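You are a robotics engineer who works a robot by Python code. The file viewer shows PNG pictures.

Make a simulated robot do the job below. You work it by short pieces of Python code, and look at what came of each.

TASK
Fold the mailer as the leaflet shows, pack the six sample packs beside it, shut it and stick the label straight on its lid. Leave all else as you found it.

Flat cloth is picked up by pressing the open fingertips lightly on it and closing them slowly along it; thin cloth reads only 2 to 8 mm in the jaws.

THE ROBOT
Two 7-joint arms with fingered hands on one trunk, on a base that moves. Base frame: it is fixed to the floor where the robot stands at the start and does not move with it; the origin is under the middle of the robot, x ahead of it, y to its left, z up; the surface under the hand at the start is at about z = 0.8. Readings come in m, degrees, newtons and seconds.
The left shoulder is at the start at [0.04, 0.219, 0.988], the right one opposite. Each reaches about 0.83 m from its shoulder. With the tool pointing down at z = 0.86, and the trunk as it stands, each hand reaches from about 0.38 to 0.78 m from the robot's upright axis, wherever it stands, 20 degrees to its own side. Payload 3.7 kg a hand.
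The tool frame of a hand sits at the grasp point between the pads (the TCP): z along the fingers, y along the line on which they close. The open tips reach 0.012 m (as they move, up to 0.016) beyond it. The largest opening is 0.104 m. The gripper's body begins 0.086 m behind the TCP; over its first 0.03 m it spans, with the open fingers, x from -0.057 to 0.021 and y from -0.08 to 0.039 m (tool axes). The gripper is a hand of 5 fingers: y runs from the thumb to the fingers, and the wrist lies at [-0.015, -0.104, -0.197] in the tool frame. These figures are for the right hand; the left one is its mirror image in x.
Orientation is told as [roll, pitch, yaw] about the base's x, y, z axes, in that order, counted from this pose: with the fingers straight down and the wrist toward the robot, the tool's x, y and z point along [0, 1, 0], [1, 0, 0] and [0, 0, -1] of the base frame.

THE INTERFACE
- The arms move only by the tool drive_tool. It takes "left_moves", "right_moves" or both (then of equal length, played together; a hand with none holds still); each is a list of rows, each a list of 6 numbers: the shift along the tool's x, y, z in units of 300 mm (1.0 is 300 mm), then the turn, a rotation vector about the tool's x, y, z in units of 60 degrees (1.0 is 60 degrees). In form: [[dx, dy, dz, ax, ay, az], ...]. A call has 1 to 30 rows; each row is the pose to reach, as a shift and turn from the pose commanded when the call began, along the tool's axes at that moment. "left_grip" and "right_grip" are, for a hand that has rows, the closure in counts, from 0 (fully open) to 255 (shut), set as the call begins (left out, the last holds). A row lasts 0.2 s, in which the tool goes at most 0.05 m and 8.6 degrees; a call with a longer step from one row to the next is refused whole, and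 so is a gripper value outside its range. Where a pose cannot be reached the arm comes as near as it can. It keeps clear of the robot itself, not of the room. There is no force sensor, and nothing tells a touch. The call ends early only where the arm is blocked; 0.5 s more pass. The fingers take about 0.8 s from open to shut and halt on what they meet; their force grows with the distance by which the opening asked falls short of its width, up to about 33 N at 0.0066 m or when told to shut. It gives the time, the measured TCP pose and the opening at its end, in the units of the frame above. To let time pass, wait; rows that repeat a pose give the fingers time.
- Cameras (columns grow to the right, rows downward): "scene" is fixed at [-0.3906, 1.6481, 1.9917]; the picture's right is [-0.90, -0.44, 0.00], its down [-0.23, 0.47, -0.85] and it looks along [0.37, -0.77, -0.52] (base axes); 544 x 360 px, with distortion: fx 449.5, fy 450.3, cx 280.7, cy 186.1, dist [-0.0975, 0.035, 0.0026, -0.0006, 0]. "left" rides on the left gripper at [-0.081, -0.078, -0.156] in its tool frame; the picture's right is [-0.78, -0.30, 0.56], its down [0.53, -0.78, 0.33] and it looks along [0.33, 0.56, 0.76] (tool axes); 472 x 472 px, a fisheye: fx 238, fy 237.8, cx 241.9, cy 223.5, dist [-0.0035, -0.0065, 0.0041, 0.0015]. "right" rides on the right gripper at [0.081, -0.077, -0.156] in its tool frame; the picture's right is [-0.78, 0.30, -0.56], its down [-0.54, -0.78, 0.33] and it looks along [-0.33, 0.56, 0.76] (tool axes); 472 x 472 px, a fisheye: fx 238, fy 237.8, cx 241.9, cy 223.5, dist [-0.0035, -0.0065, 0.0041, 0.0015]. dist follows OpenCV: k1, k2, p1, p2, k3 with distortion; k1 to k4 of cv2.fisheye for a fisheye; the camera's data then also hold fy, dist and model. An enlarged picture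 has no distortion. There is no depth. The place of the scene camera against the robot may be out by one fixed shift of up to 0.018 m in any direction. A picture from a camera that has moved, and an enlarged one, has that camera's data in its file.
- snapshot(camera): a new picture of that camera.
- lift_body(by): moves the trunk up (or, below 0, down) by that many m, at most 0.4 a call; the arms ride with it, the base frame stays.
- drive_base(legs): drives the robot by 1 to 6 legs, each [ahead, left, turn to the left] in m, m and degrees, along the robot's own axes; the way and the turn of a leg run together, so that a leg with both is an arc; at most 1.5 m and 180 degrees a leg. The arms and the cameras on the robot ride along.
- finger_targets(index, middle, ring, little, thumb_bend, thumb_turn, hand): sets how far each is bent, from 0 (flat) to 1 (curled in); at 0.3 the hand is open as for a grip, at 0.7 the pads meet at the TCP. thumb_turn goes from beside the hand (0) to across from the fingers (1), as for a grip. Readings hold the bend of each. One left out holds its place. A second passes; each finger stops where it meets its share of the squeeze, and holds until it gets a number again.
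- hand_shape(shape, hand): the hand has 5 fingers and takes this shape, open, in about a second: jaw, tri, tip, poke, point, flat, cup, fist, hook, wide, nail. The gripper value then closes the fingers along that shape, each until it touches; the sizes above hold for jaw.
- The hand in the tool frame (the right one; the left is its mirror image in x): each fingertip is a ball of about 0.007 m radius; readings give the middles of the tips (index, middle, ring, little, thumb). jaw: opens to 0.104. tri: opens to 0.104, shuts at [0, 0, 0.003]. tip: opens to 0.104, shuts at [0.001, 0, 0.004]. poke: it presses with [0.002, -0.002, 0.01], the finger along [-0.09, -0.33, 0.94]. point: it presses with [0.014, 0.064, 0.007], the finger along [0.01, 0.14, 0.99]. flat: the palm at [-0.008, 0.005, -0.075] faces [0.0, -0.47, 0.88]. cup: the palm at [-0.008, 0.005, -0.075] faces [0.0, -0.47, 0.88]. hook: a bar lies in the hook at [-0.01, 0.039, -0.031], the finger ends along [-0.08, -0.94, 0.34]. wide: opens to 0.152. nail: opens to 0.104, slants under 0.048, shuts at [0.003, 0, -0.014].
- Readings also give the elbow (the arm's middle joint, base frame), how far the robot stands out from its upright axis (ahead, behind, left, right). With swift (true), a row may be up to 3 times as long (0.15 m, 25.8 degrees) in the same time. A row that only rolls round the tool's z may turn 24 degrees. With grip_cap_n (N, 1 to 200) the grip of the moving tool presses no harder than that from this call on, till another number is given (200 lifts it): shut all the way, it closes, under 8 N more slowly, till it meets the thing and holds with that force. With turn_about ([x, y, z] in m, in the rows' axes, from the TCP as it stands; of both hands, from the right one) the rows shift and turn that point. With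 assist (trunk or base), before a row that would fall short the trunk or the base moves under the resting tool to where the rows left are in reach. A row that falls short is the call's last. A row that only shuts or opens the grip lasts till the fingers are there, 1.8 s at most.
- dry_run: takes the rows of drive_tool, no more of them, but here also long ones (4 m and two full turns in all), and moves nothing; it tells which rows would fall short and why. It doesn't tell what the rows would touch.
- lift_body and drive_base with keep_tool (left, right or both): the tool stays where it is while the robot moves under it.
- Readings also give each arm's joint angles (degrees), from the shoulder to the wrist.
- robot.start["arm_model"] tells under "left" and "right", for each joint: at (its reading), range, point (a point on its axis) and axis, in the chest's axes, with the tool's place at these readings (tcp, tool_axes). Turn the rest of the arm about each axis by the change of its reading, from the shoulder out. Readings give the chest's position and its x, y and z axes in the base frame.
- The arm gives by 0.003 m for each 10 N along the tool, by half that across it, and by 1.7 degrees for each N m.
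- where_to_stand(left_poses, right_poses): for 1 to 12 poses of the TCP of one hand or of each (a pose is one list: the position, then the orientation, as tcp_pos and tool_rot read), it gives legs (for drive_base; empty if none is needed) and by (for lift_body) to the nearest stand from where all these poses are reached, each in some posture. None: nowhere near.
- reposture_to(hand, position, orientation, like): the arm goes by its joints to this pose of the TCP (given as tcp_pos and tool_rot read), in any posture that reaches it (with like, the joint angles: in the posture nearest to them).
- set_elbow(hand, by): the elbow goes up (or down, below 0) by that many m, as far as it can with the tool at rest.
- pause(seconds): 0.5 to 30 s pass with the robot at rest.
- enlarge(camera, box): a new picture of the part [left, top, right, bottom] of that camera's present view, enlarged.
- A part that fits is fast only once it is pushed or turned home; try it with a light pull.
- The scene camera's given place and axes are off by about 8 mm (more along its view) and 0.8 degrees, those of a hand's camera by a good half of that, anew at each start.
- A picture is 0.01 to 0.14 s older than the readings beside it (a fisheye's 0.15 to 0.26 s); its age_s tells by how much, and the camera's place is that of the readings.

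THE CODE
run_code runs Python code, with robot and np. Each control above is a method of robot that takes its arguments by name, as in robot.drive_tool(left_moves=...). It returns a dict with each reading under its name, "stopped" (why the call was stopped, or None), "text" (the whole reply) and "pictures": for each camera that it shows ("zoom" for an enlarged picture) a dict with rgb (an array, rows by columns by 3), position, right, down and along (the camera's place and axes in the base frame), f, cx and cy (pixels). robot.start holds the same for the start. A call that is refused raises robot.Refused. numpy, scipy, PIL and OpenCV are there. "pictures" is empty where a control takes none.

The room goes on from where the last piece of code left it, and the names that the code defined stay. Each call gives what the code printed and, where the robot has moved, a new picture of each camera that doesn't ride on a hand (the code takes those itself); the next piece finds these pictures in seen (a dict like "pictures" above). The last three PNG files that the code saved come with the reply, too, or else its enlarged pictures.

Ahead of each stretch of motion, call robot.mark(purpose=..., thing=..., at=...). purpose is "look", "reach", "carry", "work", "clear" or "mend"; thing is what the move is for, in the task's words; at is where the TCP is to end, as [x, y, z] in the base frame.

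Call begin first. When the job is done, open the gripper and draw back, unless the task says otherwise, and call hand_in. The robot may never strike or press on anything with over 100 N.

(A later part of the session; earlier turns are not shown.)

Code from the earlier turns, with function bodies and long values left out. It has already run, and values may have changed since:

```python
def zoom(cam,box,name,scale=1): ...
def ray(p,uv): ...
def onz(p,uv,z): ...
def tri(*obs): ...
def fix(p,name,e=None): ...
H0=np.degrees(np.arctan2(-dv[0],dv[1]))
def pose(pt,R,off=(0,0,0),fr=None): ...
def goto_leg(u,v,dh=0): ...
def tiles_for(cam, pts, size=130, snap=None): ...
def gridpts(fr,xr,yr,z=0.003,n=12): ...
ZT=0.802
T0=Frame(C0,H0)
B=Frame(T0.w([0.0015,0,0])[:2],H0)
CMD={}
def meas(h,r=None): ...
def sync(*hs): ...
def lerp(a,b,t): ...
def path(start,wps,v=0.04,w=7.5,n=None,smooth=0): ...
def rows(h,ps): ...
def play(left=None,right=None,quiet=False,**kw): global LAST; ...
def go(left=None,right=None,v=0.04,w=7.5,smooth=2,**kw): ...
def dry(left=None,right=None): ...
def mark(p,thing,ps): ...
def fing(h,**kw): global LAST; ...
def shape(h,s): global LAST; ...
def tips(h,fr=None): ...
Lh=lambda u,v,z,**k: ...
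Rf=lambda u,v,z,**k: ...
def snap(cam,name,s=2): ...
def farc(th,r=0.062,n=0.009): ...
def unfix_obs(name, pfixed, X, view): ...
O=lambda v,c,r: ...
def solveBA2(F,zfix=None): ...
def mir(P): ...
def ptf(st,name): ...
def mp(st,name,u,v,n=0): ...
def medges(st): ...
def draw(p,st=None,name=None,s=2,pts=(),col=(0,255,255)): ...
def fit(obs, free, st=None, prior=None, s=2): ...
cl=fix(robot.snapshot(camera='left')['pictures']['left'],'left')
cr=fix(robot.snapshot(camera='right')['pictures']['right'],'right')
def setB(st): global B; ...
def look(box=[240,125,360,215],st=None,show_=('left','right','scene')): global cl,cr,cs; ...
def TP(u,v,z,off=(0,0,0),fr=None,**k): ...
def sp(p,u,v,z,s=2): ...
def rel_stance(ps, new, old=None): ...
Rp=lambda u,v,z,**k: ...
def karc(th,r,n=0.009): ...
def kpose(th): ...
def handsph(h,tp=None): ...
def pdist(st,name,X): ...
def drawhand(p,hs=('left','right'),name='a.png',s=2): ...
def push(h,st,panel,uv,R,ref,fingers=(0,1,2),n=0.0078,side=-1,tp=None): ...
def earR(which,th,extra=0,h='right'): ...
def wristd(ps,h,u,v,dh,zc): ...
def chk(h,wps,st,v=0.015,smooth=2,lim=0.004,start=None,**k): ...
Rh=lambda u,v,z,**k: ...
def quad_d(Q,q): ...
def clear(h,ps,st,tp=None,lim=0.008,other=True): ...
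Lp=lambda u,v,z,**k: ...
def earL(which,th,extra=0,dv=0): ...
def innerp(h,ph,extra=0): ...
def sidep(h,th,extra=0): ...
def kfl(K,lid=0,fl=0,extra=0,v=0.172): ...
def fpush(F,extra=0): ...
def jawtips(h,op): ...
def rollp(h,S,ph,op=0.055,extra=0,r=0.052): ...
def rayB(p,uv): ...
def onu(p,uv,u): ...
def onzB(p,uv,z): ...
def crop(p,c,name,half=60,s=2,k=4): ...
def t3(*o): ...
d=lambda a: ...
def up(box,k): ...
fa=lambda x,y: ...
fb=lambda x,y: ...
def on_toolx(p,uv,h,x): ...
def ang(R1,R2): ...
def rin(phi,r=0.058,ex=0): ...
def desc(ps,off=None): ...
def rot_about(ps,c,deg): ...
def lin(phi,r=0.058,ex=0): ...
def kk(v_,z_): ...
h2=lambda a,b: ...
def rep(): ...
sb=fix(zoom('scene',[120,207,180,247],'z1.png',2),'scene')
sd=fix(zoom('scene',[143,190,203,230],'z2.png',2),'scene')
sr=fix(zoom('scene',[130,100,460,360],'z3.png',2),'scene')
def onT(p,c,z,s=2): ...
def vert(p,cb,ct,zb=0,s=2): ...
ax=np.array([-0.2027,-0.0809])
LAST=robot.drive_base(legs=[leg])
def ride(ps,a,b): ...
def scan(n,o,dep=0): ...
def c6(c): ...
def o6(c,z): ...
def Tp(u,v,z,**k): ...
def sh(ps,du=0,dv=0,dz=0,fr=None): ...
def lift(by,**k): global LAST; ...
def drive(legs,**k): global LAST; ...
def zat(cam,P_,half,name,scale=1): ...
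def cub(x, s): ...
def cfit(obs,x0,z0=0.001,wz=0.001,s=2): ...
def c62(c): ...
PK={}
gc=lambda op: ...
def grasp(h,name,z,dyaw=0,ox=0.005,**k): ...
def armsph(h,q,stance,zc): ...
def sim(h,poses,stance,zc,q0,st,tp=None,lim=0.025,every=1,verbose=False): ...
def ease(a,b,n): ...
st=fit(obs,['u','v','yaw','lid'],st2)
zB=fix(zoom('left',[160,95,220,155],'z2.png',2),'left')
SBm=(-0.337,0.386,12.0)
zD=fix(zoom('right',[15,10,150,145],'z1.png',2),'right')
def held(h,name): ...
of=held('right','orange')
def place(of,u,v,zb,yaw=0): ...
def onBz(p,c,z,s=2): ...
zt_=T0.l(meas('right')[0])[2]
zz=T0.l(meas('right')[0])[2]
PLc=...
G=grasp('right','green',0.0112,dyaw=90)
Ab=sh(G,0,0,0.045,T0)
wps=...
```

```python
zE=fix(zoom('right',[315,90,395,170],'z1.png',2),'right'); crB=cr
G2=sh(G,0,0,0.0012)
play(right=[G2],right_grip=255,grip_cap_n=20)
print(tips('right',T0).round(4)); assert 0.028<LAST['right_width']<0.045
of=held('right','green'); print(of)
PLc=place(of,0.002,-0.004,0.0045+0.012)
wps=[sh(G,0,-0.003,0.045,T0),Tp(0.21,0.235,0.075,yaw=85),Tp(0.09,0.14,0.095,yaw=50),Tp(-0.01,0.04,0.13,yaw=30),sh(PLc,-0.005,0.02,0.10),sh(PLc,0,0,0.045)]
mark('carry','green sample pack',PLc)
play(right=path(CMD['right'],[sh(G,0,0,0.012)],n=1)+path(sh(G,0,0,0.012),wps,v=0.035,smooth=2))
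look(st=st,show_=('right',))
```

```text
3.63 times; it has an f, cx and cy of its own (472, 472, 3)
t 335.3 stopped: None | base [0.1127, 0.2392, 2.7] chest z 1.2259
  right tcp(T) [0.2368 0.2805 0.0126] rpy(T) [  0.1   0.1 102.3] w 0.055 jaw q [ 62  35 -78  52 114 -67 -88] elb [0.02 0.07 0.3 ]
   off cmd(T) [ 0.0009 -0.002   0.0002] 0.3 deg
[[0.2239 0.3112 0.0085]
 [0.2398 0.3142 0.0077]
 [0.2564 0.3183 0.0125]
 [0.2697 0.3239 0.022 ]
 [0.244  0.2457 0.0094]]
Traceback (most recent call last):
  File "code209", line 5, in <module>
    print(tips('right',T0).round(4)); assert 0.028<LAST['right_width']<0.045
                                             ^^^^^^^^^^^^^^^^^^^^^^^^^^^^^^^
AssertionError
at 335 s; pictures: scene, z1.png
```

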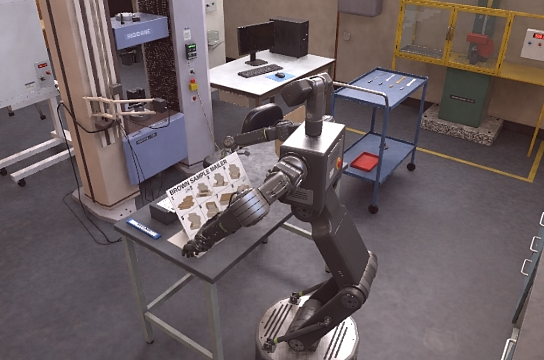

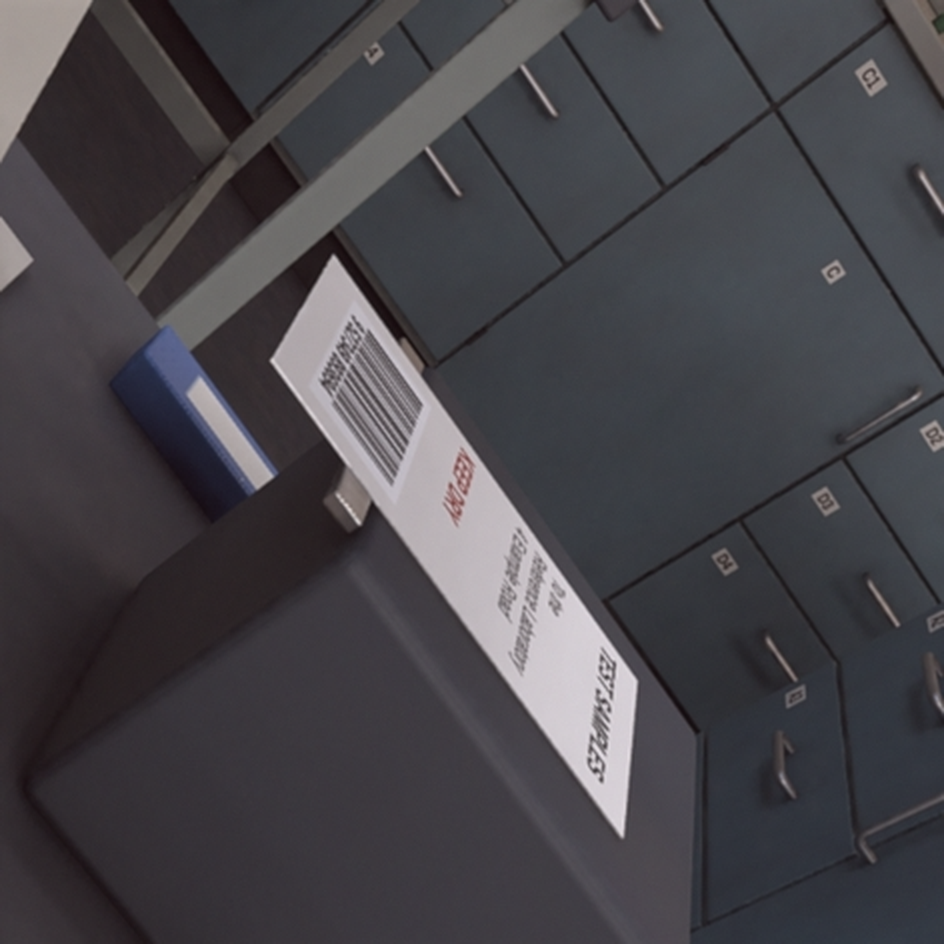

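```python
play(right=[G2],right_grip=255)
print(tips('right',T0).round(4)); assert 0.028<LAST['right_width']<0.045
of=held('right','green'); print(of)
PLc=place(of,0.002,-0.004,0.0045+0.012)
wps=[sh(G,0,-0.003,0.045,T0),Tp(0.21,0.235,0.075,yaw=85),Tp(0.09,0.14,0.095,yaw=50),Tp(-0.01,0.04,0.13,yaw=30),sh(PLc,-0.005,0.02,0.10),sh(PLc,0,0,0.045)]
mark('carry','green sample pack',PLc)
play(right=path(CMD['right'],[sh(G,0,0,0.012)],n=1)+path(sh(G,0,0,0.012),wps,v=0.035,smooth=2))
look(st=st,show_=('right',))
```

```text
t 336.6 stopped: None | base [0.1127, 0.2392, 2.7] chest z 1.2259
  right tcp(T) [0.2367 0.2803 0.0124] rpy(T) [  0.1   0.1 102.3] w 0.0332 jaw q [ 62  35 -78  52 114 -67 -88] elb [0.02 0.07 0.3 ]
   off cmd(T) [ 0.0008 -0.0021  0.    ] 0.3 deg
[[0.225  0.302  0.0085]
 [0.2425 0.3047 0.0082]
 [0.259  0.3083 0.0126]
 [0.2686 0.3301 0.0243]
 [0.2419 0.2532 0.0093]]
[-0.0047  0.      0.0124]
t 341.5 stopped: None | base [0.1127, 0.2392, 2.7] chest z 1.2261
  right tcp(T) [ 0.023  -0.1594  0.0753] rpy(T) [0.1 0.  1.7] w 0.0313 jaw q [  68  115 -110  100  112  -14  -24] elb [-0.3  -0.13  0.46]
   off cmd(T) [-0.0014 -0.0016  0.0014] 0.2 deg
at 342 s; pictures: scene, b.png
```

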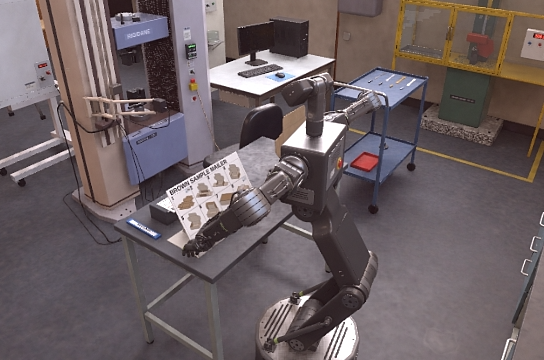

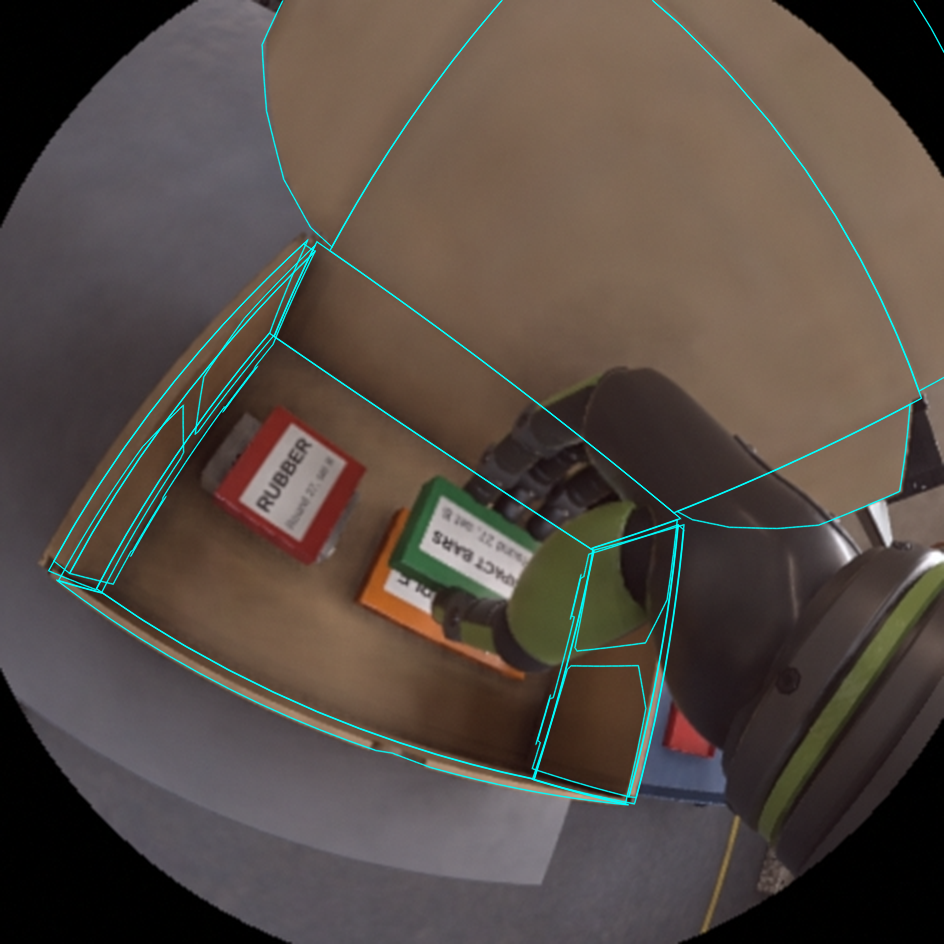

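```python
print('orange',[onBz(cr,c,0.0155) for c in [(401,509),(359,600),(524,680)]])
PLc=place(of,0.003,-0.004,0.0143)
play(right=path(CMD['right'],[sh(PLc,0,0,0.01)],n=2)+path(sh(PLc,0,0,0.01),[PLc],n=2))
zz=T0.l(meas('right')[0])[2]; print('pack bottom',zz-of[2]); assert zz-of[2]<0.0185
mark('clear','green sample pack',sh(PLc,0,0,0.09))
play(right=[PLc],right_grip=gc(0.062),quiet=True)
G=grasp('right','yellow',0.0135,dyaw=90,ox=0.005); Ab=sh(G,0,-0.004,0.045,T0)
wps=[sh(PLc,0,0,0.05),sh(PLc,-0.005,0.02,0.10),Tp(-0.01,0.04,0.125,yaw=30),Tp(0.09,0.14,0.095,yaw=52),Tp(0.24,0.245,0.075,yaw=100),Ab,sh(G,0,0,0.012)]
sim('right',path(CMD['right'],wps+[G],v=0.03,smooth=2),SBm,1.225,[60,100,-100,100,100,-20,-10],st,tp=jawtips('right',0.066))
dry(right=wps+[G])
```

```text
orange [array([0.0285, 0.0172, 0.0155]), array([-0.0241,  0.018 ,  0.0155]), array([-0.0265, -0.0876,  0.0155])]
t 342.7 stopped: None | base [0.1127, 0.2392, 2.7] chest z 1.2257
  right tcp(T) [ 0.0258 -0.1586  0.0281] rpy(T) [ 0.1 -0.1  1.7] w 0.0318 jaw q [  78  110 -124   95  117   -9  -31] elb [-0.29 -0.14  0.43]
   off cmd(T) [ 0.0004 -0.0007  0.0014] 0.2 deg
pack bottom 0.01571204547356559
24 [0.223 0.372 0.013] [ 59  18 -59  41  94 -80 -94] err 0.000 0.0 elb [0.03 0.16 0.27] ['table~f1 2']
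every row is in reach
right fingertips at the last pose, as now bent (base frame): [[0.646, 0.169, 0.812], [0.663, 0.173, 0.812], [0.678, 0.178, 0.816], [0.693, 0.181, 0.827], [0.675, 0.096, 0.813]]
at 344 s; pictures: scene
```

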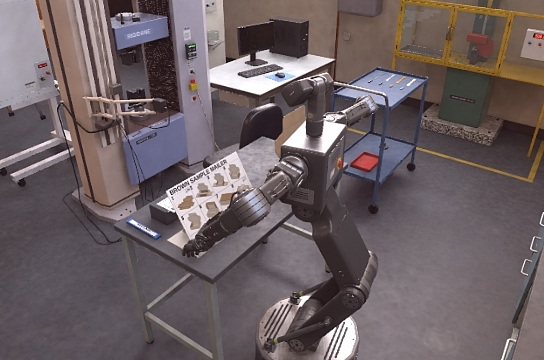

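```python
mark('reach','yellow sample pack',G)
play(right=path(CMD['right'],wps,v=0.04,smooth=2)+path(wps[-1],[G],n=2))
print(tips('right',T0).round(4))
look(st=None,show_=('right',)); crC=cr
zF=zat('right',T0.w([0.28,0.6,0.072]),48,'z1.png',2)
```

```text
t 349.7 stopped: None | base [0.1127, 0.2392, 2.7] chest z 1.2249
  right tcp(T) [0.2231 0.3722 0.0163] rpy(T) [  0.   -0.1 115.9] w 0.063 jaw q [ 64  21 -76  43 109 -74 -93] elb [0.04 0.14 0.29]
   off cmd(T) [0.0003 0.0006 0.0028] 0.3 deg
[[0.2004 0.403  0.0127]
 [0.2163 0.4112 0.0118]
 [0.2306 0.4181 0.0164]
 [0.2431 0.4273 0.0283]
 [0.2407 0.3364 0.0136]]
3.05 times; it has an f, cx and cy of its own (472, 472, 3)
at 350 s; pictures: scene, b.png, z1.png
```

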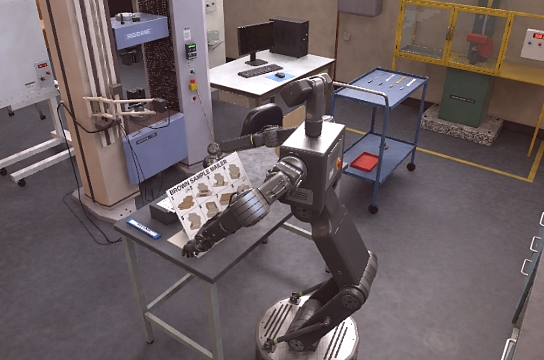

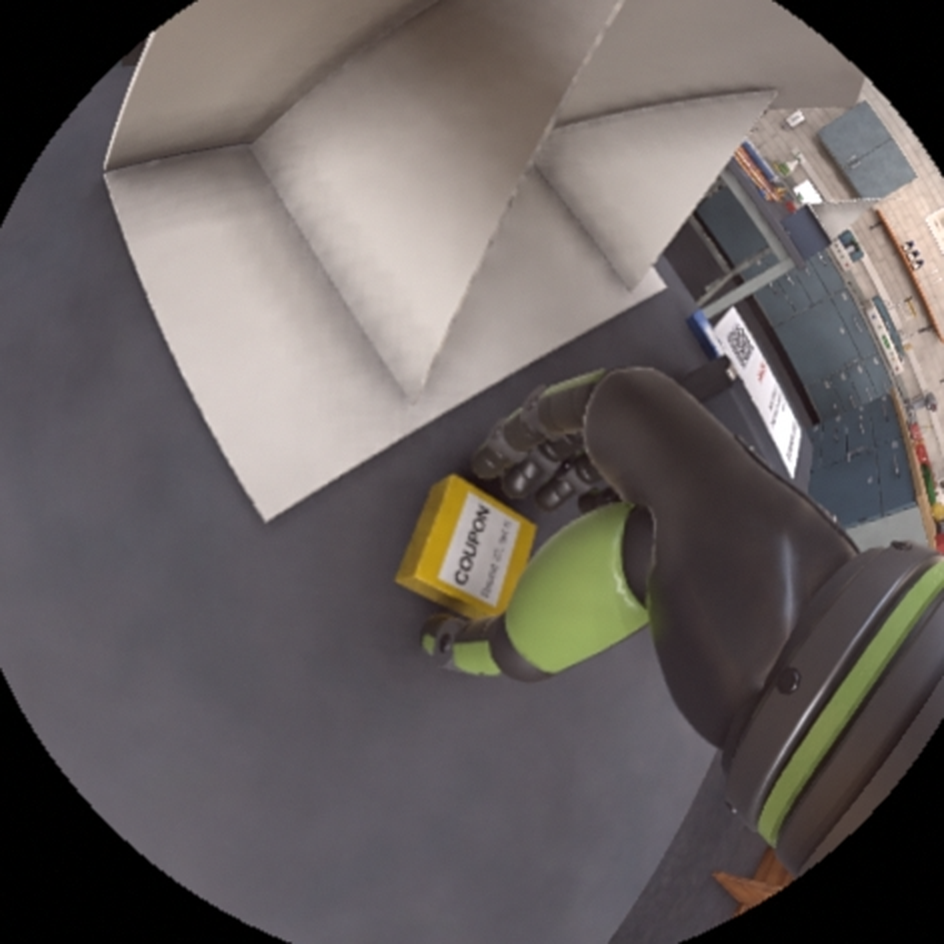

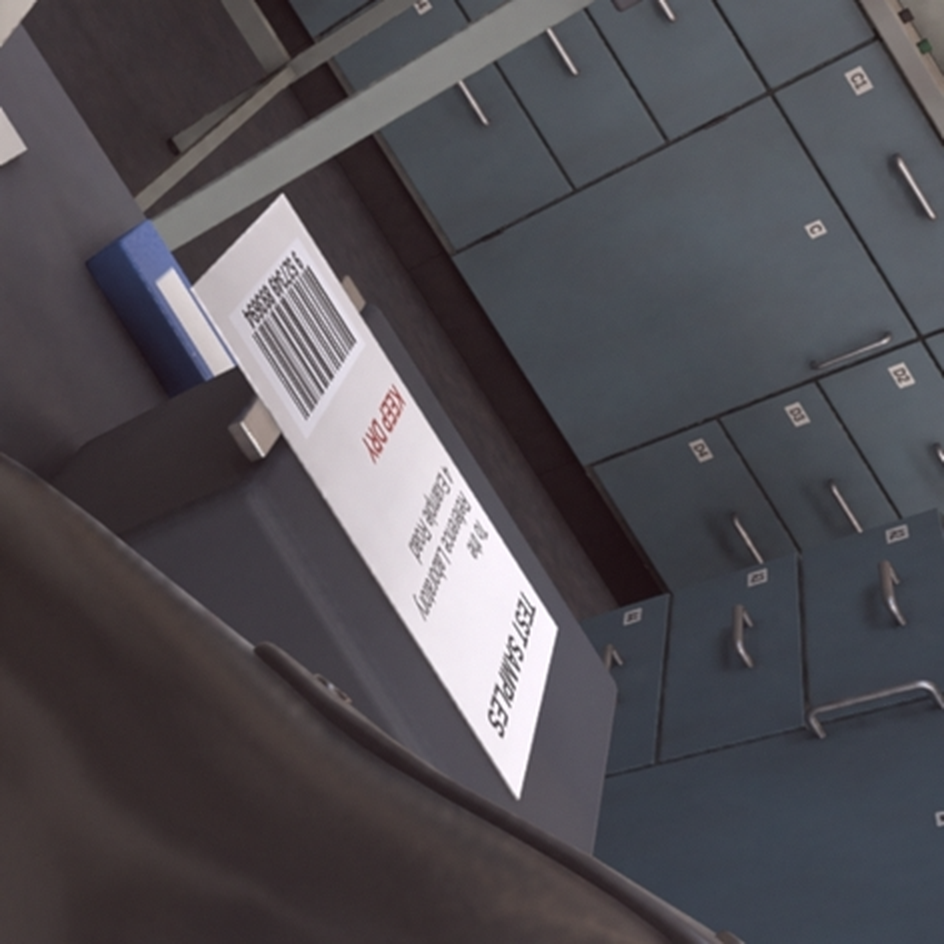

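```python
play(right=[G],right_grip=255,grip_cap_n=20)
print(tips('right',T0).round(4)); assert 0.033<LAST['right_width']<0.049
of=held('right','yellow'); print(of)
PLc=place(of,0.003,-0.060,0.0143,yaw=4)
wps=[sh(G,0.003,-0.006,0.045,T0),Tp(0.24,0.245,0.075,yaw=100),Tp(0.09,0.14,0.095,yaw=52),Tp(-0.01,0.04,0.13,yaw=30),sh(PLc,-0.005,0.03,0.10),sh(PLc,0,0.002,0.05),sh(PLc,0,0,0.012)]
chk('right',wps[-3:]+[PLc],st,start=wps[-4],tp=jawtips('right',0.056),lim=0.008)
mark('carry','yellow sample pack',PLc)
play(right=path(CMD['right'],[sh(G,0,0,0.012)],n=1)+path(sh(G,0,0,0.012),wps,v=0.035,smooth=2)+path(wps[-1],[PLc],n=2))
zz=T0.l(meas('right')[0])[2]; print('pack bottom',zz-of[2])
look(st=st,show_=('right',))
```

```text
t 351.0 stopped: None | base [0.1127, 0.2392, 2.7] chest z 1.2249
  right tcp(T) [0.2232 0.3717 0.0161] rpy(T) [  0.   -0.1 115.9] w 0.0405 jaw q [ 64  21 -76  43 109 -74 -93] elb [0.04 0.14 0.29]
   off cmd(T) [0.0004 0.0001 0.0026] 0.3 deg
[[0.2062 0.3924 0.0125]
 [0.221  0.4014 0.0123]
 [0.2368 0.4088 0.0155]
 [0.25   0.4117 0.0277]
 [0.2372 0.3445 0.0127]]
[-0.0046  0.      0.0161]
t 356.6 stopped: None | base [0.1127, 0.2392, 2.7] chest z 1.2275
  right tcp(T) [ 0.0234 -0.2162  0.0316] rpy(T) [ 0.  -0.3  5.4] w 0.0364 jaw q [  96  112 -132   80  135  -25  -60] elb [-0.29 -0.13  0.4 ]
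   off cmd(T) [-0.0032 -0.0023  0.0012] 0.3 deg
pack bottom 0.015499771818136252
at 357 s; pictures: scene, b.png
```

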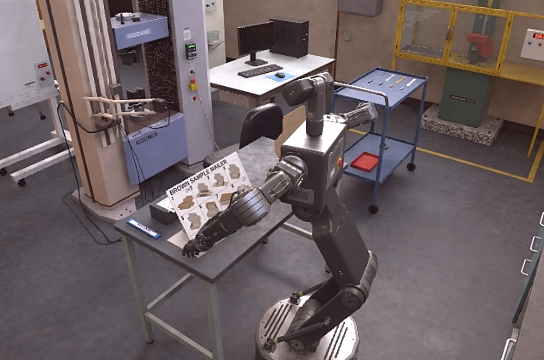

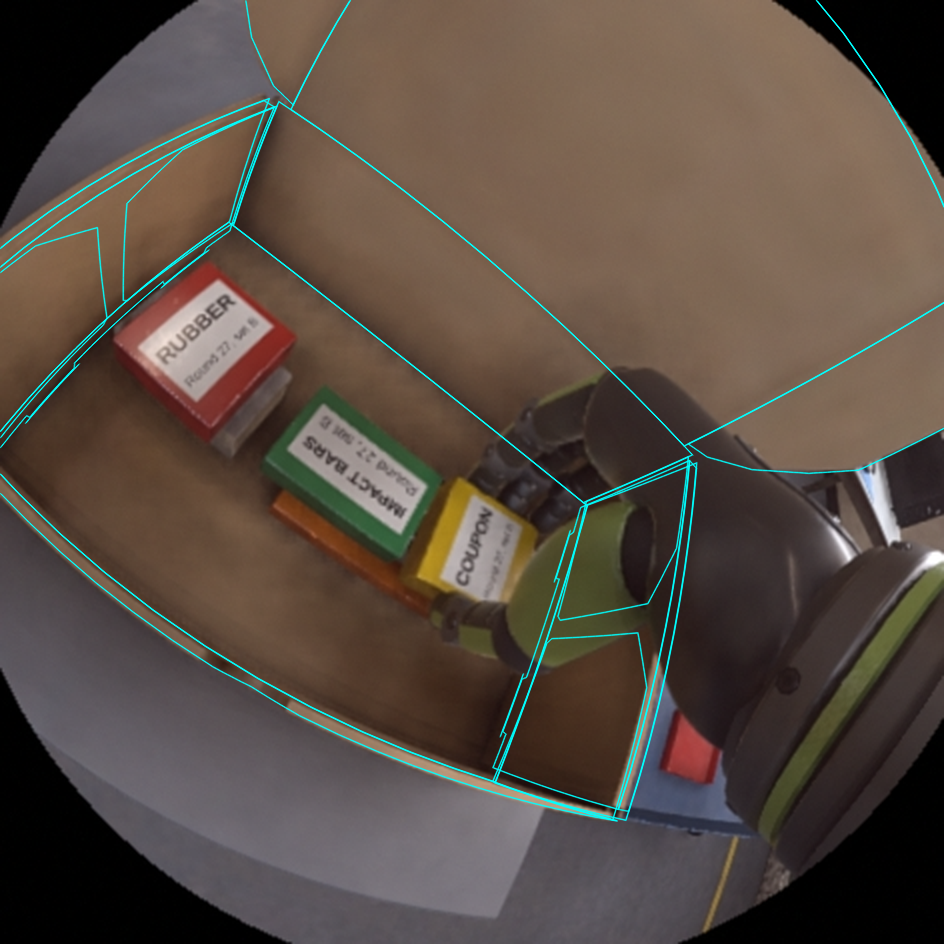

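```python
print(LAST['stands out'])
print('base bottom',[ np.round(np.linalg.norm(onz(sr,(c[0]/2,c[1]/2),0.05)[:2]-ax),3) for c in [(650,650),(662,690),(915,680)]])
PK['blue']=cfit([(zB,(285,263),(1,-1,1)),(zB,(201,379),(1,1,1)),(zB,(585,700),(-1,1,1)),(zB,(690,552),(-1,-1,1)),(zB,(629,738),(-1,1,0)),(zB,(735,597),(-1,-1,0)),
 (sb,(657,591),(-1,1,0)),(sb,(651,557),(-1,1,1)),(sb,(749,531),(-1,-1,0)),(sb,(744,496),(-1,-1,1)),(sb,(207,198),(1,-1,1)),(sb,(111,252),(1,1,1))],[0.3225,0.7395,-1.7,0.204,0.029,0.0105])
LB={}
for nm,o in dict(FL=[(sd,(567,404)),(zE,(334,254)),(zF,(283,193))],FR=[(zE,(271,361)),(zF,(192,286))],KL=[(sd,(247,246)),(zD,(594,397)),(zE,(638,680)),(zF,(558,628))],KR=[(zD,(730,610)),(zE,(623,838)),(zF,(519,799))]).items():
    X,e=tri(*[(p,((c[0]+.5)/2-.5,(c[1]+.5)/2-.5)) for p,c in o]); LB[nm]=T0.l(X); print(nm,LB[nm].round(4),e,[onT(p,c,0.074).round(4)[:2] for p,c in o])
print('strut2 foot',onT(crC,(630,291),0.004).round(3),'plate corner',onT(crC,(667,288),0.001).round(3),'strut1',onT(crC,(414,403),0.004).round(3))
a,d_=ray(crC,(777/2,91/2)); a=T0.l(a); d_=d_@T0.R; print('strut2 top',(a+d_*(0.65-a[1])/d_[1]).round(3))
```

```text
[0.377, 0.295, 0.59, 0.727]
base bottom [np.float64(0.264), np.float64(0.278), np.float64(0.262)]
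[ 0.3211  0.7402 -1.7631  0.2044  0.0292  0.0112  0.0015] res [1.9 1.8 0.4 0.9 0.7 0.9 0.4 1.2 0.7 1.  1.3 1.3]
FL [0.2182 0.6404 0.0769] [0.0008, 0.0007, 0.0012] [array([0.2227, 0.6372]), array([0.2201, 0.6525]), array([0.2181, 0.6509])]
FR [0.2178 0.5699 0.0747] [0.001, 0.001] [array([0.2191, 0.5719]), array([0.2171, 0.5724])]
KL [0.333  0.6384 0.0768] [0.0012, 0.0018, 0.0005, 0.002] [array([0.3383, 0.6349]), array([0.3362, 0.6422]), array([0.3369, 0.6505]), array([0.3352, 0.6493])]
KR [0.331  0.561  0.0768] [0.0017, 0.0001, 0.0018] [array([0.3345, 0.5641]), array([0.3355, 0.5713]), array([0.334 , 0.5708])]
strut2 foot [0.162 0.651 0.004] plate corner [0.176 0.741 0.001] strut1 [0.159 0.398 0.004]
strut2 top [0.105 0.65  0.206]
at 357 s; pictures: none, as the robot has not moved
```

```python
SC=(-0.335,0.52,-15)
SD=(-0.477,-0.172,1.6)
Lw_c=ride(CMD['left'],LAST['robot x, y, heading'],(*T0.w([SC[0],SC[1],0])[:2],H0+SC[2])); print('left rides to',T0.l(Lw_c[0]),desc(Lw_c,(0,0,0)) if 0 else '')
for ro in (0,6,10):
    G=grasp('left','blue',0.011,dyaw=-90,roll=ro,ox=0.003); print(ro,round(wristd(G,'left',*SC,1.225),3),round(wristd(G,'left',*SC,1.18),3))
x,y,h=LAST['robot x, y, heading']; e=T0.w([SC[0],SC[1],0])
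for t in np.linspace(0,1,6):
    b=(x+(e[0]-x)*t,y+(e[1]-y)*t,h+(H0+SC[2]-h)*t); p=ride(CMD['left'],(x,y,h),b)
    print(t,T0.l(p[0]).round(3),clear('left',p,st,tp=jawtips('left',0.104),other=False,lim=0.02))
G=grasp('left','blue',0.011,dyaw=-90,roll=6,ox=0.003)
wps=[Tp(0.22,0.82,0.08,yaw=-75),sh(G,0,0.003,0.05,T0),G]
q=sim('left',path(Lw_c,wps,v=0.04,w=12,smooth=2),SC,1.225,LAST['left_joint angles'],st,tp=jawtips('left',0.05),verbose=True)
```

```text
left rides to [0.0527 0.8167 0.0992] 
0 0.628 0.614
6 0.609 0.594
10 0.597 0.582
0.0 [-0.127  0.826  0.099] []
0.2 [-0.086  0.831  0.099] []
0.4 [-0.047  0.832  0.099] []
0.6000000000000001 [-0.011  0.83   0.099] []
0.8 [0.023 0.825 0.099] []
1.0 [0.053 0.817 0.099] []
0 [0.089 0.817 0.095] [ 35 100 -69 116 111 -23 -42] err 0.000 0.0 elb [-0.17  1.03  0.46] []
1 [0.125 0.818 0.091] [ 38  93 -66 106 116 -33 -52] err 0.000 0.0 elb [-0.15  1.03  0.42] []
2 [0.161 0.817 0.087] [ 35  85 -57  95 117 -44 -59] err 0.000 0.0 elb [-0.12  1.02  0.39] []
3 [0.197 0.814 0.082] [ 32  74 -44  84 111 -57 -65] err 0.000 0.0 elb [-0.1   1.    0.34] []
4 [0.232 0.803 0.077] [ 36  63 -37  72 103 -69 -71] err 0.000 0.0 elb [-0.07  0.96  0.31] []
5 [0.263 0.786 0.071] [ 43  54 -38  61  98 -75 -78] err 0.000 0.0 elb [-0.03  0.93  0.29] []
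6 [0.292 0.764 0.064] [ 50  47 -40  50  95 -78 -86] err 0.000 0.0 elb [-0.    0.89  0.29] []
7 [0.315 0.745 0.046] [ 56  38 -41  35  92 -79 -97] err 0.000 0.0 elb [0.02 0.85 0.29] []
8 [0.318 0.74  0.011] [  59   32  -37   20   88  -78 -107] err 0.000 0.0 elb [0.04 0.81 0.29] ['table~f0 -1']
at 357 s; pictures: none, as the robot has not moved
```

```python
SC=(-0.312,0.497,-22)
def at_stance(S): return (*T0.w([S[0],S[1],0])[:2],H0+S[2])
def ridecheck(poses,legs,st,tps={},lim=0.02,n=8):
    a=tuple(LAST['robot x, y, heading']); cur=a
    for S in legs:
        e=at_stance(S)
        for t in np.linspace(0,1,n+1)[1:]:
            b=tuple(cur[i]+(e[i]-cur[i])*t for i in range(3))
            for h,p in poses.items():
                q=ride(p,a,b); c=clear(h,q,st,tp=tps.get(h),other=False,lim=lim)
                if c or t==1: print(S,round(t,2),h,T0.l(q[0]).round(3),c)
        cur=e
Lw=Tp(0.17,0.865,0.09,yaw=-65); Lw0=rel_stance(Lw,SC)
Rw0=rel_stance(Tp(-0.13,-0.45,0.13,yaw=50),SD); print(T0.l(Lw0[0]),T0.l(Rw0[0]))
Rp_=[sh(PLc,0,0.003,0.05),sh(PLc,-0.005,0.03,0.10),Tp(-0.01,0.03,0.13,yaw=35),Rw0]
chk('right',Rp_,st,tp=jawtips('right',0.06),lim=0.005); chk('left',[Lw0],st,lim=0.01)
ridecheck({'left':Lw0,'right':Rw0},[SC],st,{'left':jawtips('left',0.104)})
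G=grasp('left','blue',0.011,dyaw=-90,roll=5,ox=0.007); print(wristd(G,'left',*SC,1.225),wristd(Rw0,'right',*SBm,1.225))
q=sim('left',path(Lw,[sh(G,-0.01,0.02,0.06,T0),G],v=0.04,w=12,smooth=2),SC,1.225,LAST['left_joint angles'],st,tp=jawtips('left',0.05),verbose=True)
```

```text
[-0.1437  0.9603  0.09  ] [0.0541 0.1749 0.13  ]
(-0.312, 0.497, -22) 1.0 left [0.17  0.865 0.09 ] []
(-0.312, 0.497, -22) 1.0 right [-0.105  0.103  0.13 ] []
0.5748667628881899 0.30370384709959447
0 [0.199 0.842 0.086] [ 54  95 -84  87 139 -47 -85] err 0.000 0.0 elb [-0.08  0.98  0.43] []
1 [0.229 0.819 0.081] [ 45  88 -71  81 134 -52 -86] err 0.000 0.0 elb [-0.05  0.97  0.4 ] []
2 [0.258 0.796 0.076] [ 34  78 -51  74 124 -60 -85] err 0.000 0.0 elb [-0.03  0.95  0.36] []
3 [0.286 0.773 0.067] [ 33  66 -37  65 110 -71 -87] err 0.000 0.0 elb [-0.    0.92  0.32] []
4 [0.308 0.752 0.045] [ 38  57 -33  55 101 -76 -92] err 0.000 0.0 elb [0.02 0.88 0.29] []
5 [0.314 0.74  0.01 ] [ 38  51 -31  48  97 -76 -96] err 0.000 0.0 elb [0.03 0.86 0.27] ['table~f0 -1']
at 357 s; pictures: none, as the robot has not moved
```

```python
mark('clear','yellow sample pack',Rw0)
play(right=[PLc],right_grip=gc(0.056),quiet=True)
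go(right=Rp_,left=[Lw0],v=0.04)
shape('left','jaw')
mark('reach','blue sample pack',G)
drive([goto_leg(*SC)])
look([110,140,290,275],None)
```

```text
t 361.9 stopped: None | base [0.1127, 0.2392, 2.7] chest z 1.2264
  left tcp(T) [-0.1418  0.9588  0.0912] rpy(T) [  0.1   0.2 -30.8] w 0.0459 fingers q [ 51 101 -86  91 144 -42 -87] elb [-0.44  0.91  0.45]
  right tcp(T) [0.0519 0.1737 0.1314] rpy(T) [ 0.  -0.2 60.3] w 0.0568 jaw q [ 56  91 -78 128  86 -36 -15] elb [-0.18 -0.13  0.42]
   off cmd(T) [ 0.0019 -0.0014  0.0012] 0.3 deg
   off cmd(T) [-0.0022 -0.0012  0.0014] 0.2 deg
left jaw bend [0.31, 0.3, 0.3, 0.31, 0.33, 0.93] 0.0993 
 [[-0.0064  0.0583  0.0026]
 [ 0.0111  0.0591  0.004 ]
 [ 0.028   0.0594  0.    ]
 [ 0.0441  0.0567 -0.0187]
 [-0.0083 -0.0529  0.0041]] None
t 365.0 stopped: None | base [0.1551, 0.343, -30.9] chest z 1.2276
  left tcp(T) [0.1665 0.8691 0.0918] rpy(T) [  0.1   0.3 -64.3] w 0.0984 jaw q [ 51 101 -86  91 144 -42 -87] elb [-0.11  0.99  0.45]
  right tcp(T) [-0.1028  0.1056  0.1317] rpy(T) [ 0.1 -0.3 26.9] w 0.0568 jaw q [ 56  91 -78 129  86 -36 -15] elb [-0.46 -0.02  0.42]
stance [-0.312  0.495] -21.6
at 365 s; pictures: scene, a.png, b.png, c.png
```

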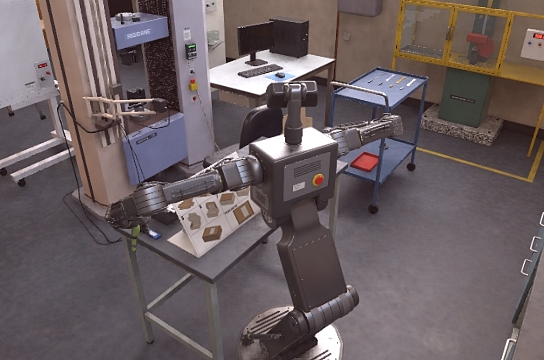

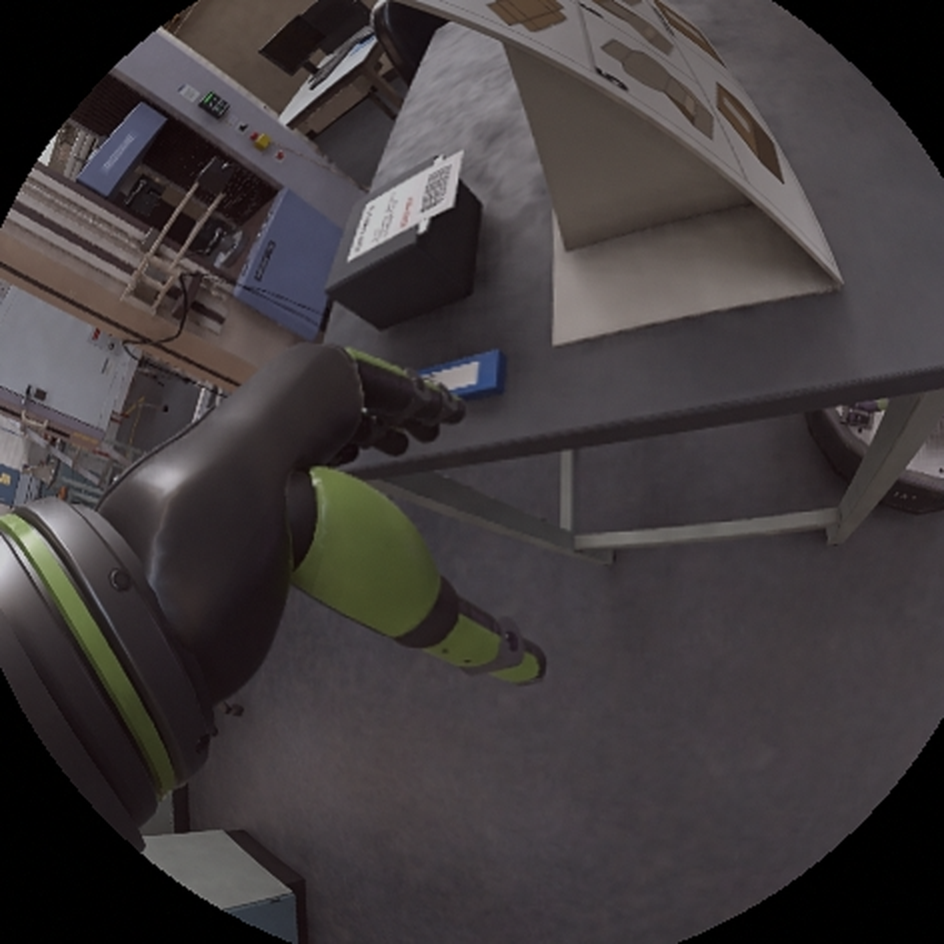

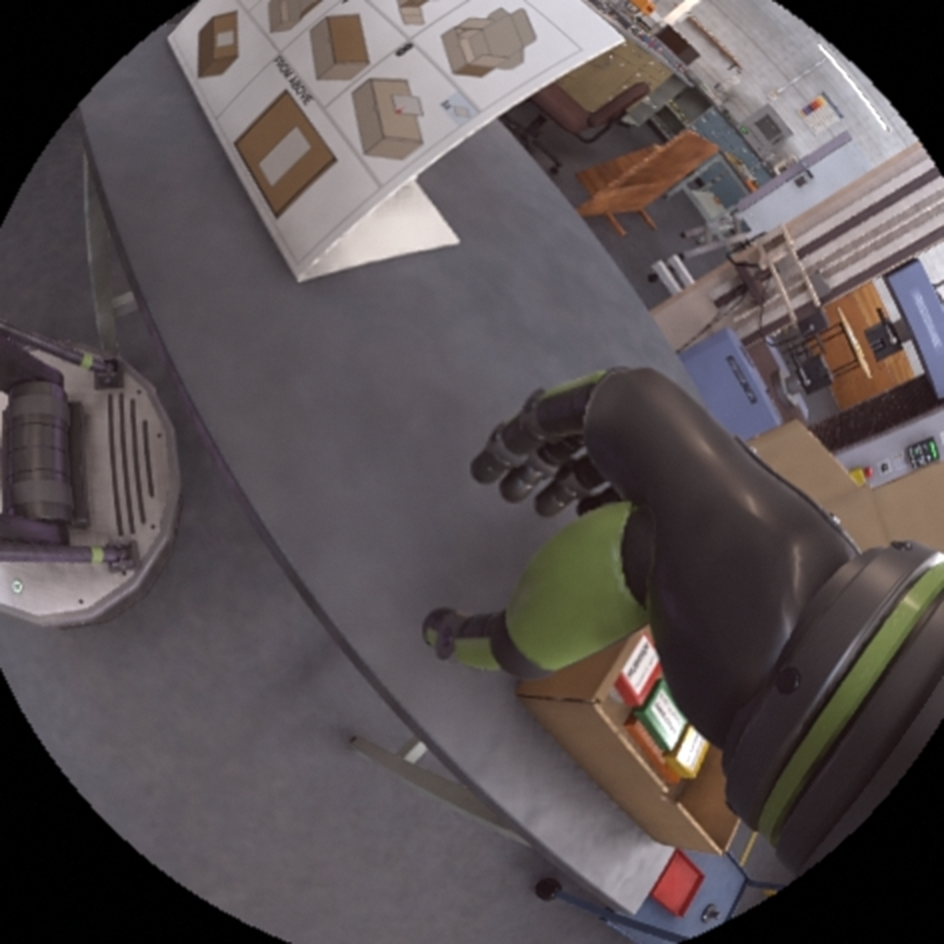

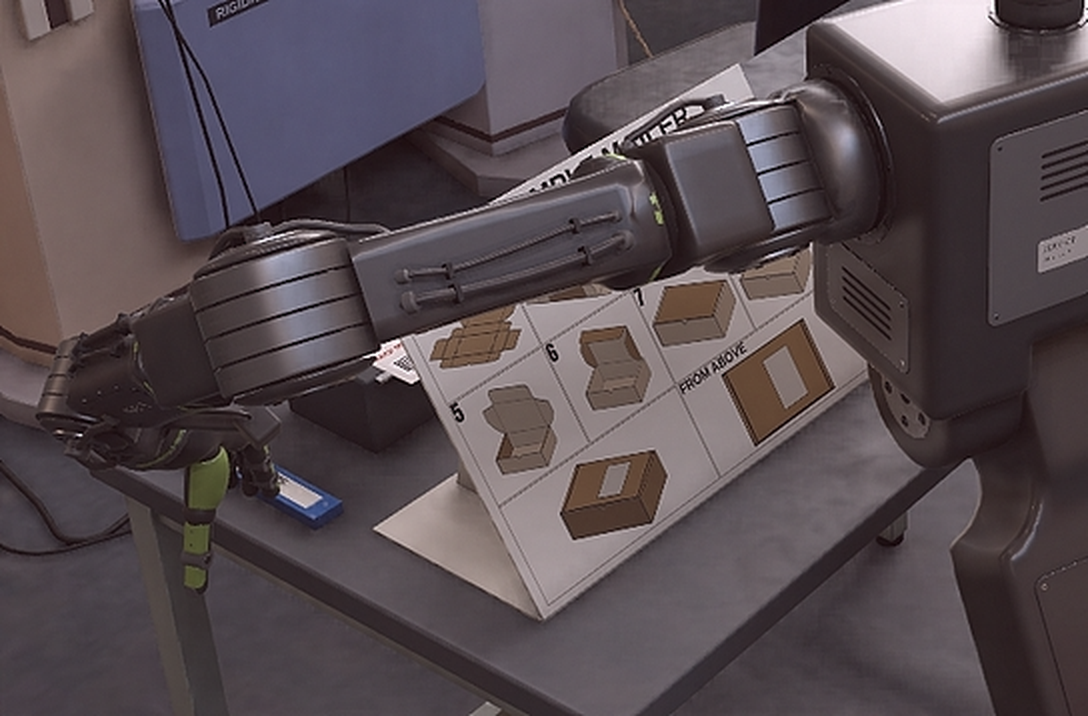

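```python
zG=fix(zoom('left',[160,65,250,155],'z1.png',2),'left'); clA=cl
Ab=sh(G,-0.003,0.004,0.04,T0)
go(left=[sh(G,-0.03,0.05,0.06,T0),Ab],v=0.035,left_grip=gc(0.05))
look(show_=('left',)); clB=cl
zH=zat('left',T0.w([0.275,0.604,0.075]),70,'z2.png',2)
```

```text
3.70 times; it has an f, cx and cy of its own (472, 472, 3)
t 366.8 stopped: None | base [0.1552, 0.343, -30.9] chest z 1.2274
  left tcp(T) [0.3117 0.7455 0.0503] rpy(T) [  5.1   0.1 -91.9] w 0.049 jaw q [ 59  64 -76  56 127 -64 -97] elb [0.03 0.89 0.35]
   off cmd(T) [ 0.0007  0.0011 -0.0001] 0.2 deg
2.45 times; it has an f, cx and cy of its own (472, 472, 3)
at 367 s; pictures: scene, z1.png, a.png, z2.png
```

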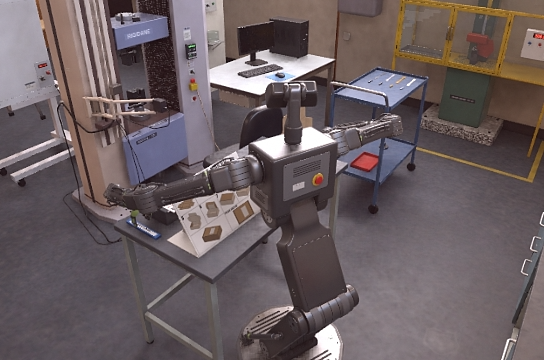

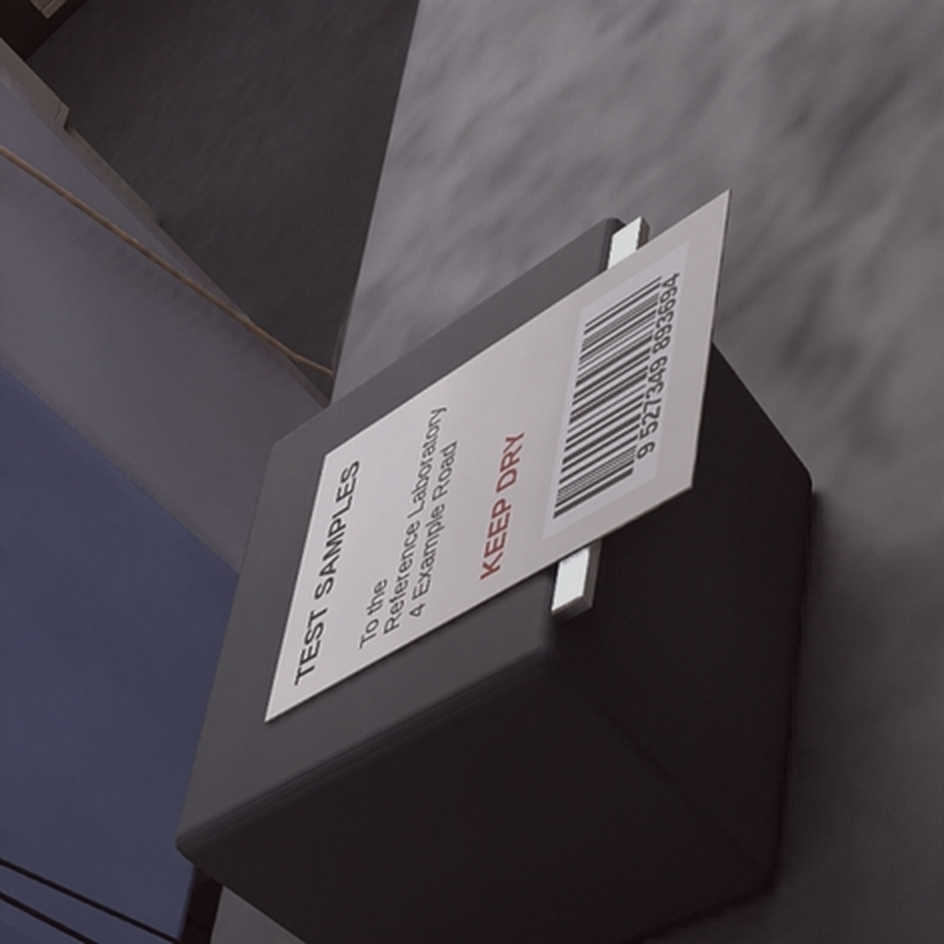

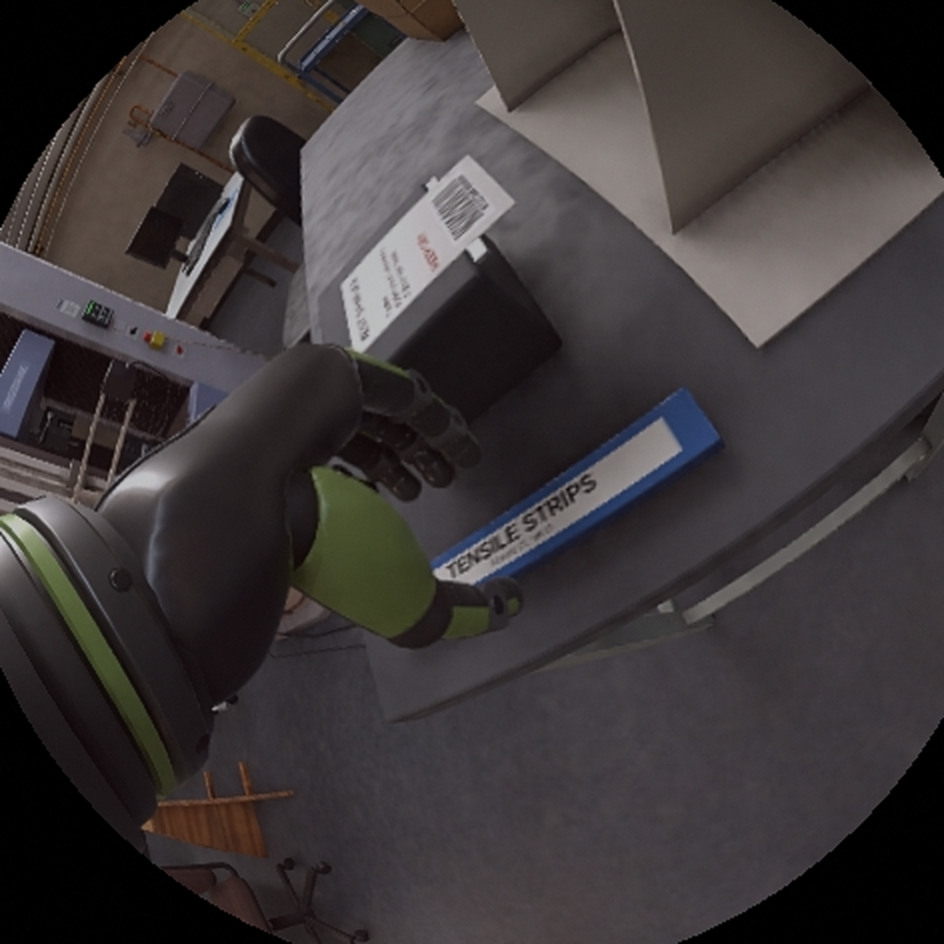

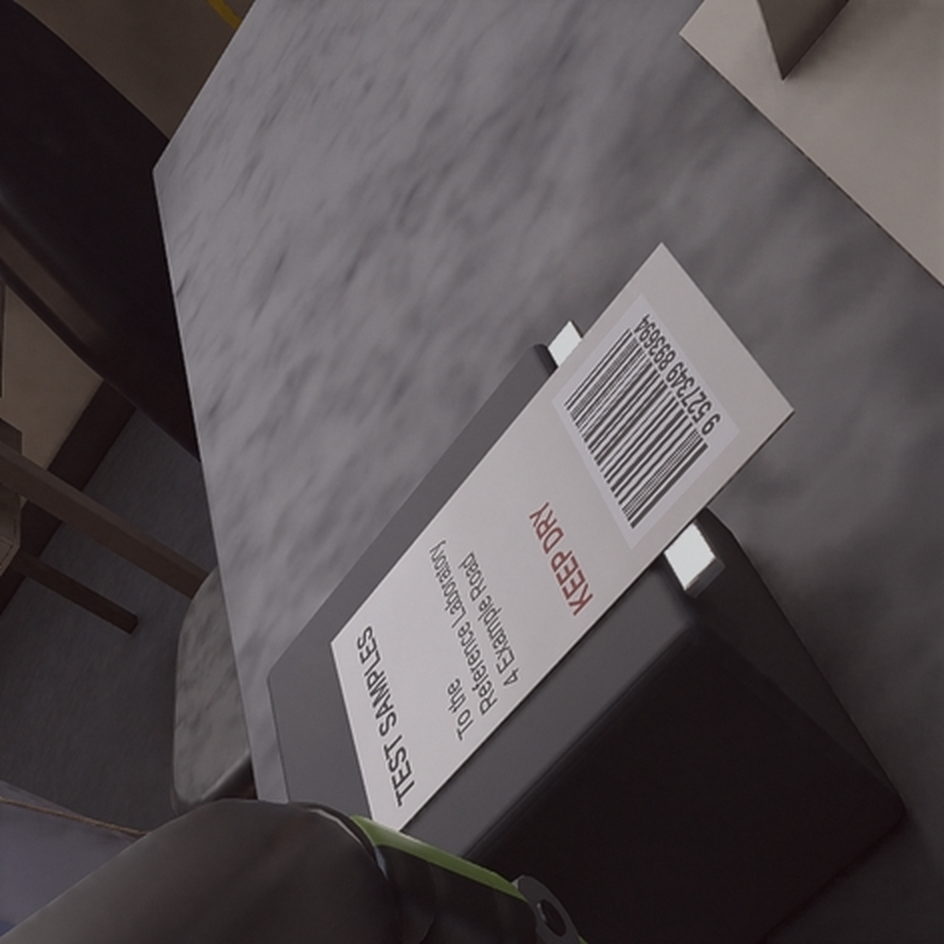

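```python
print([onT(cl,c,0.012).round(4) for c in [(682,389),(720,438),(434,562),(520,572)]])
print('model',[T0.l(cub(PK['blue'],s_)).round(4) for s_ in [(-1,-1,1),(-1,1,1),(0,-1,1),(0,1,1)]])
for nm,o in dict(FL=[(zG,(692,487)),(zH,(796,412))],FR=[(zG,(729,189)),(zH,(661,242))],KL=[(zG,(266,722)),(sd,(247,246))],KR=[(zG,(326,455)),(zH,(331,643))],plate=[(zG,(585,595)),(zH,(715,559))]).items():
    X,e=tri(*[(p,((c[0]+.5)/2-.5,(c[1]+.5)/2-.5)) for p,c in o]); print(nm,T0.l(X).round(4),e,[onT(p,c,0.0745).round(4)[:2] for p,c in o])
G=sh(G,0,0,-0.0003)
play(left=path(CMD['left'],[sh(G,0,0,0.015),G],v=0.015))
print(tips('left',T0).round(4))
```

```text
[array([0.2147, 0.7285, 0.012 ]), array([0.214 , 0.7572, 0.012 ]), array([0.3707, 0.724 , 0.012 ]), array([0.3227, 0.7555, 0.012 ])]
model [array([0.2184, 0.7288, 0.0127]), array([0.2193, 0.7579, 0.0127]), array([0.3206, 0.7256, 0.0127]), array([0.3215, 0.7548, 0.0127])]
FL [0.2162 0.6383 0.0776] [0.0008, 0.0008] [array([0.2198, 0.6319]), array([0.2162, 0.6349])]
FR [0.2155 0.5624 0.0784] [0.0005, 0.0005] [array([0.2197, 0.5533]), array([0.2154, 0.555 ])]
KL [0.3237 0.6443 0.084 ] [0.0016, 0.0016] [array([0.3368, 0.6296]), array([0.3377, 0.6354])]
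KR [0.3301 0.5595 0.0779] [0.0007, 0.0007] [array([0.3367, 0.5509]), array([0.3326, 0.5536])]
plate [0.2411 0.6482 0.076 ] [0.0008, 0.0008] [array([0.2434, 0.6446]), array([0.2413, 0.6474])]
t 367.9 stopped: None | base [0.1552, 0.343, -30.9] chest z 1.2301
  left tcp(T) [0.3139 0.7403 0.0115] rpy(T) [  5.1   0.  -91.9] w 0.0492 jaw q [  56   58  -77   48  129  -63 -103] elb [0.05 0.87 0.33]
   off cmd(T) [-0.0002 -0.0001  0.0014] 0.2 deg
[[0.3069 0.7093 0.0073]
 [0.3244 0.7074 0.0079]
 [0.3396 0.7064 0.0143]
 [0.354  0.7045 0.0274]
 [0.3155 0.7736 0.0088]]
at 368 s; pictures: scene
```

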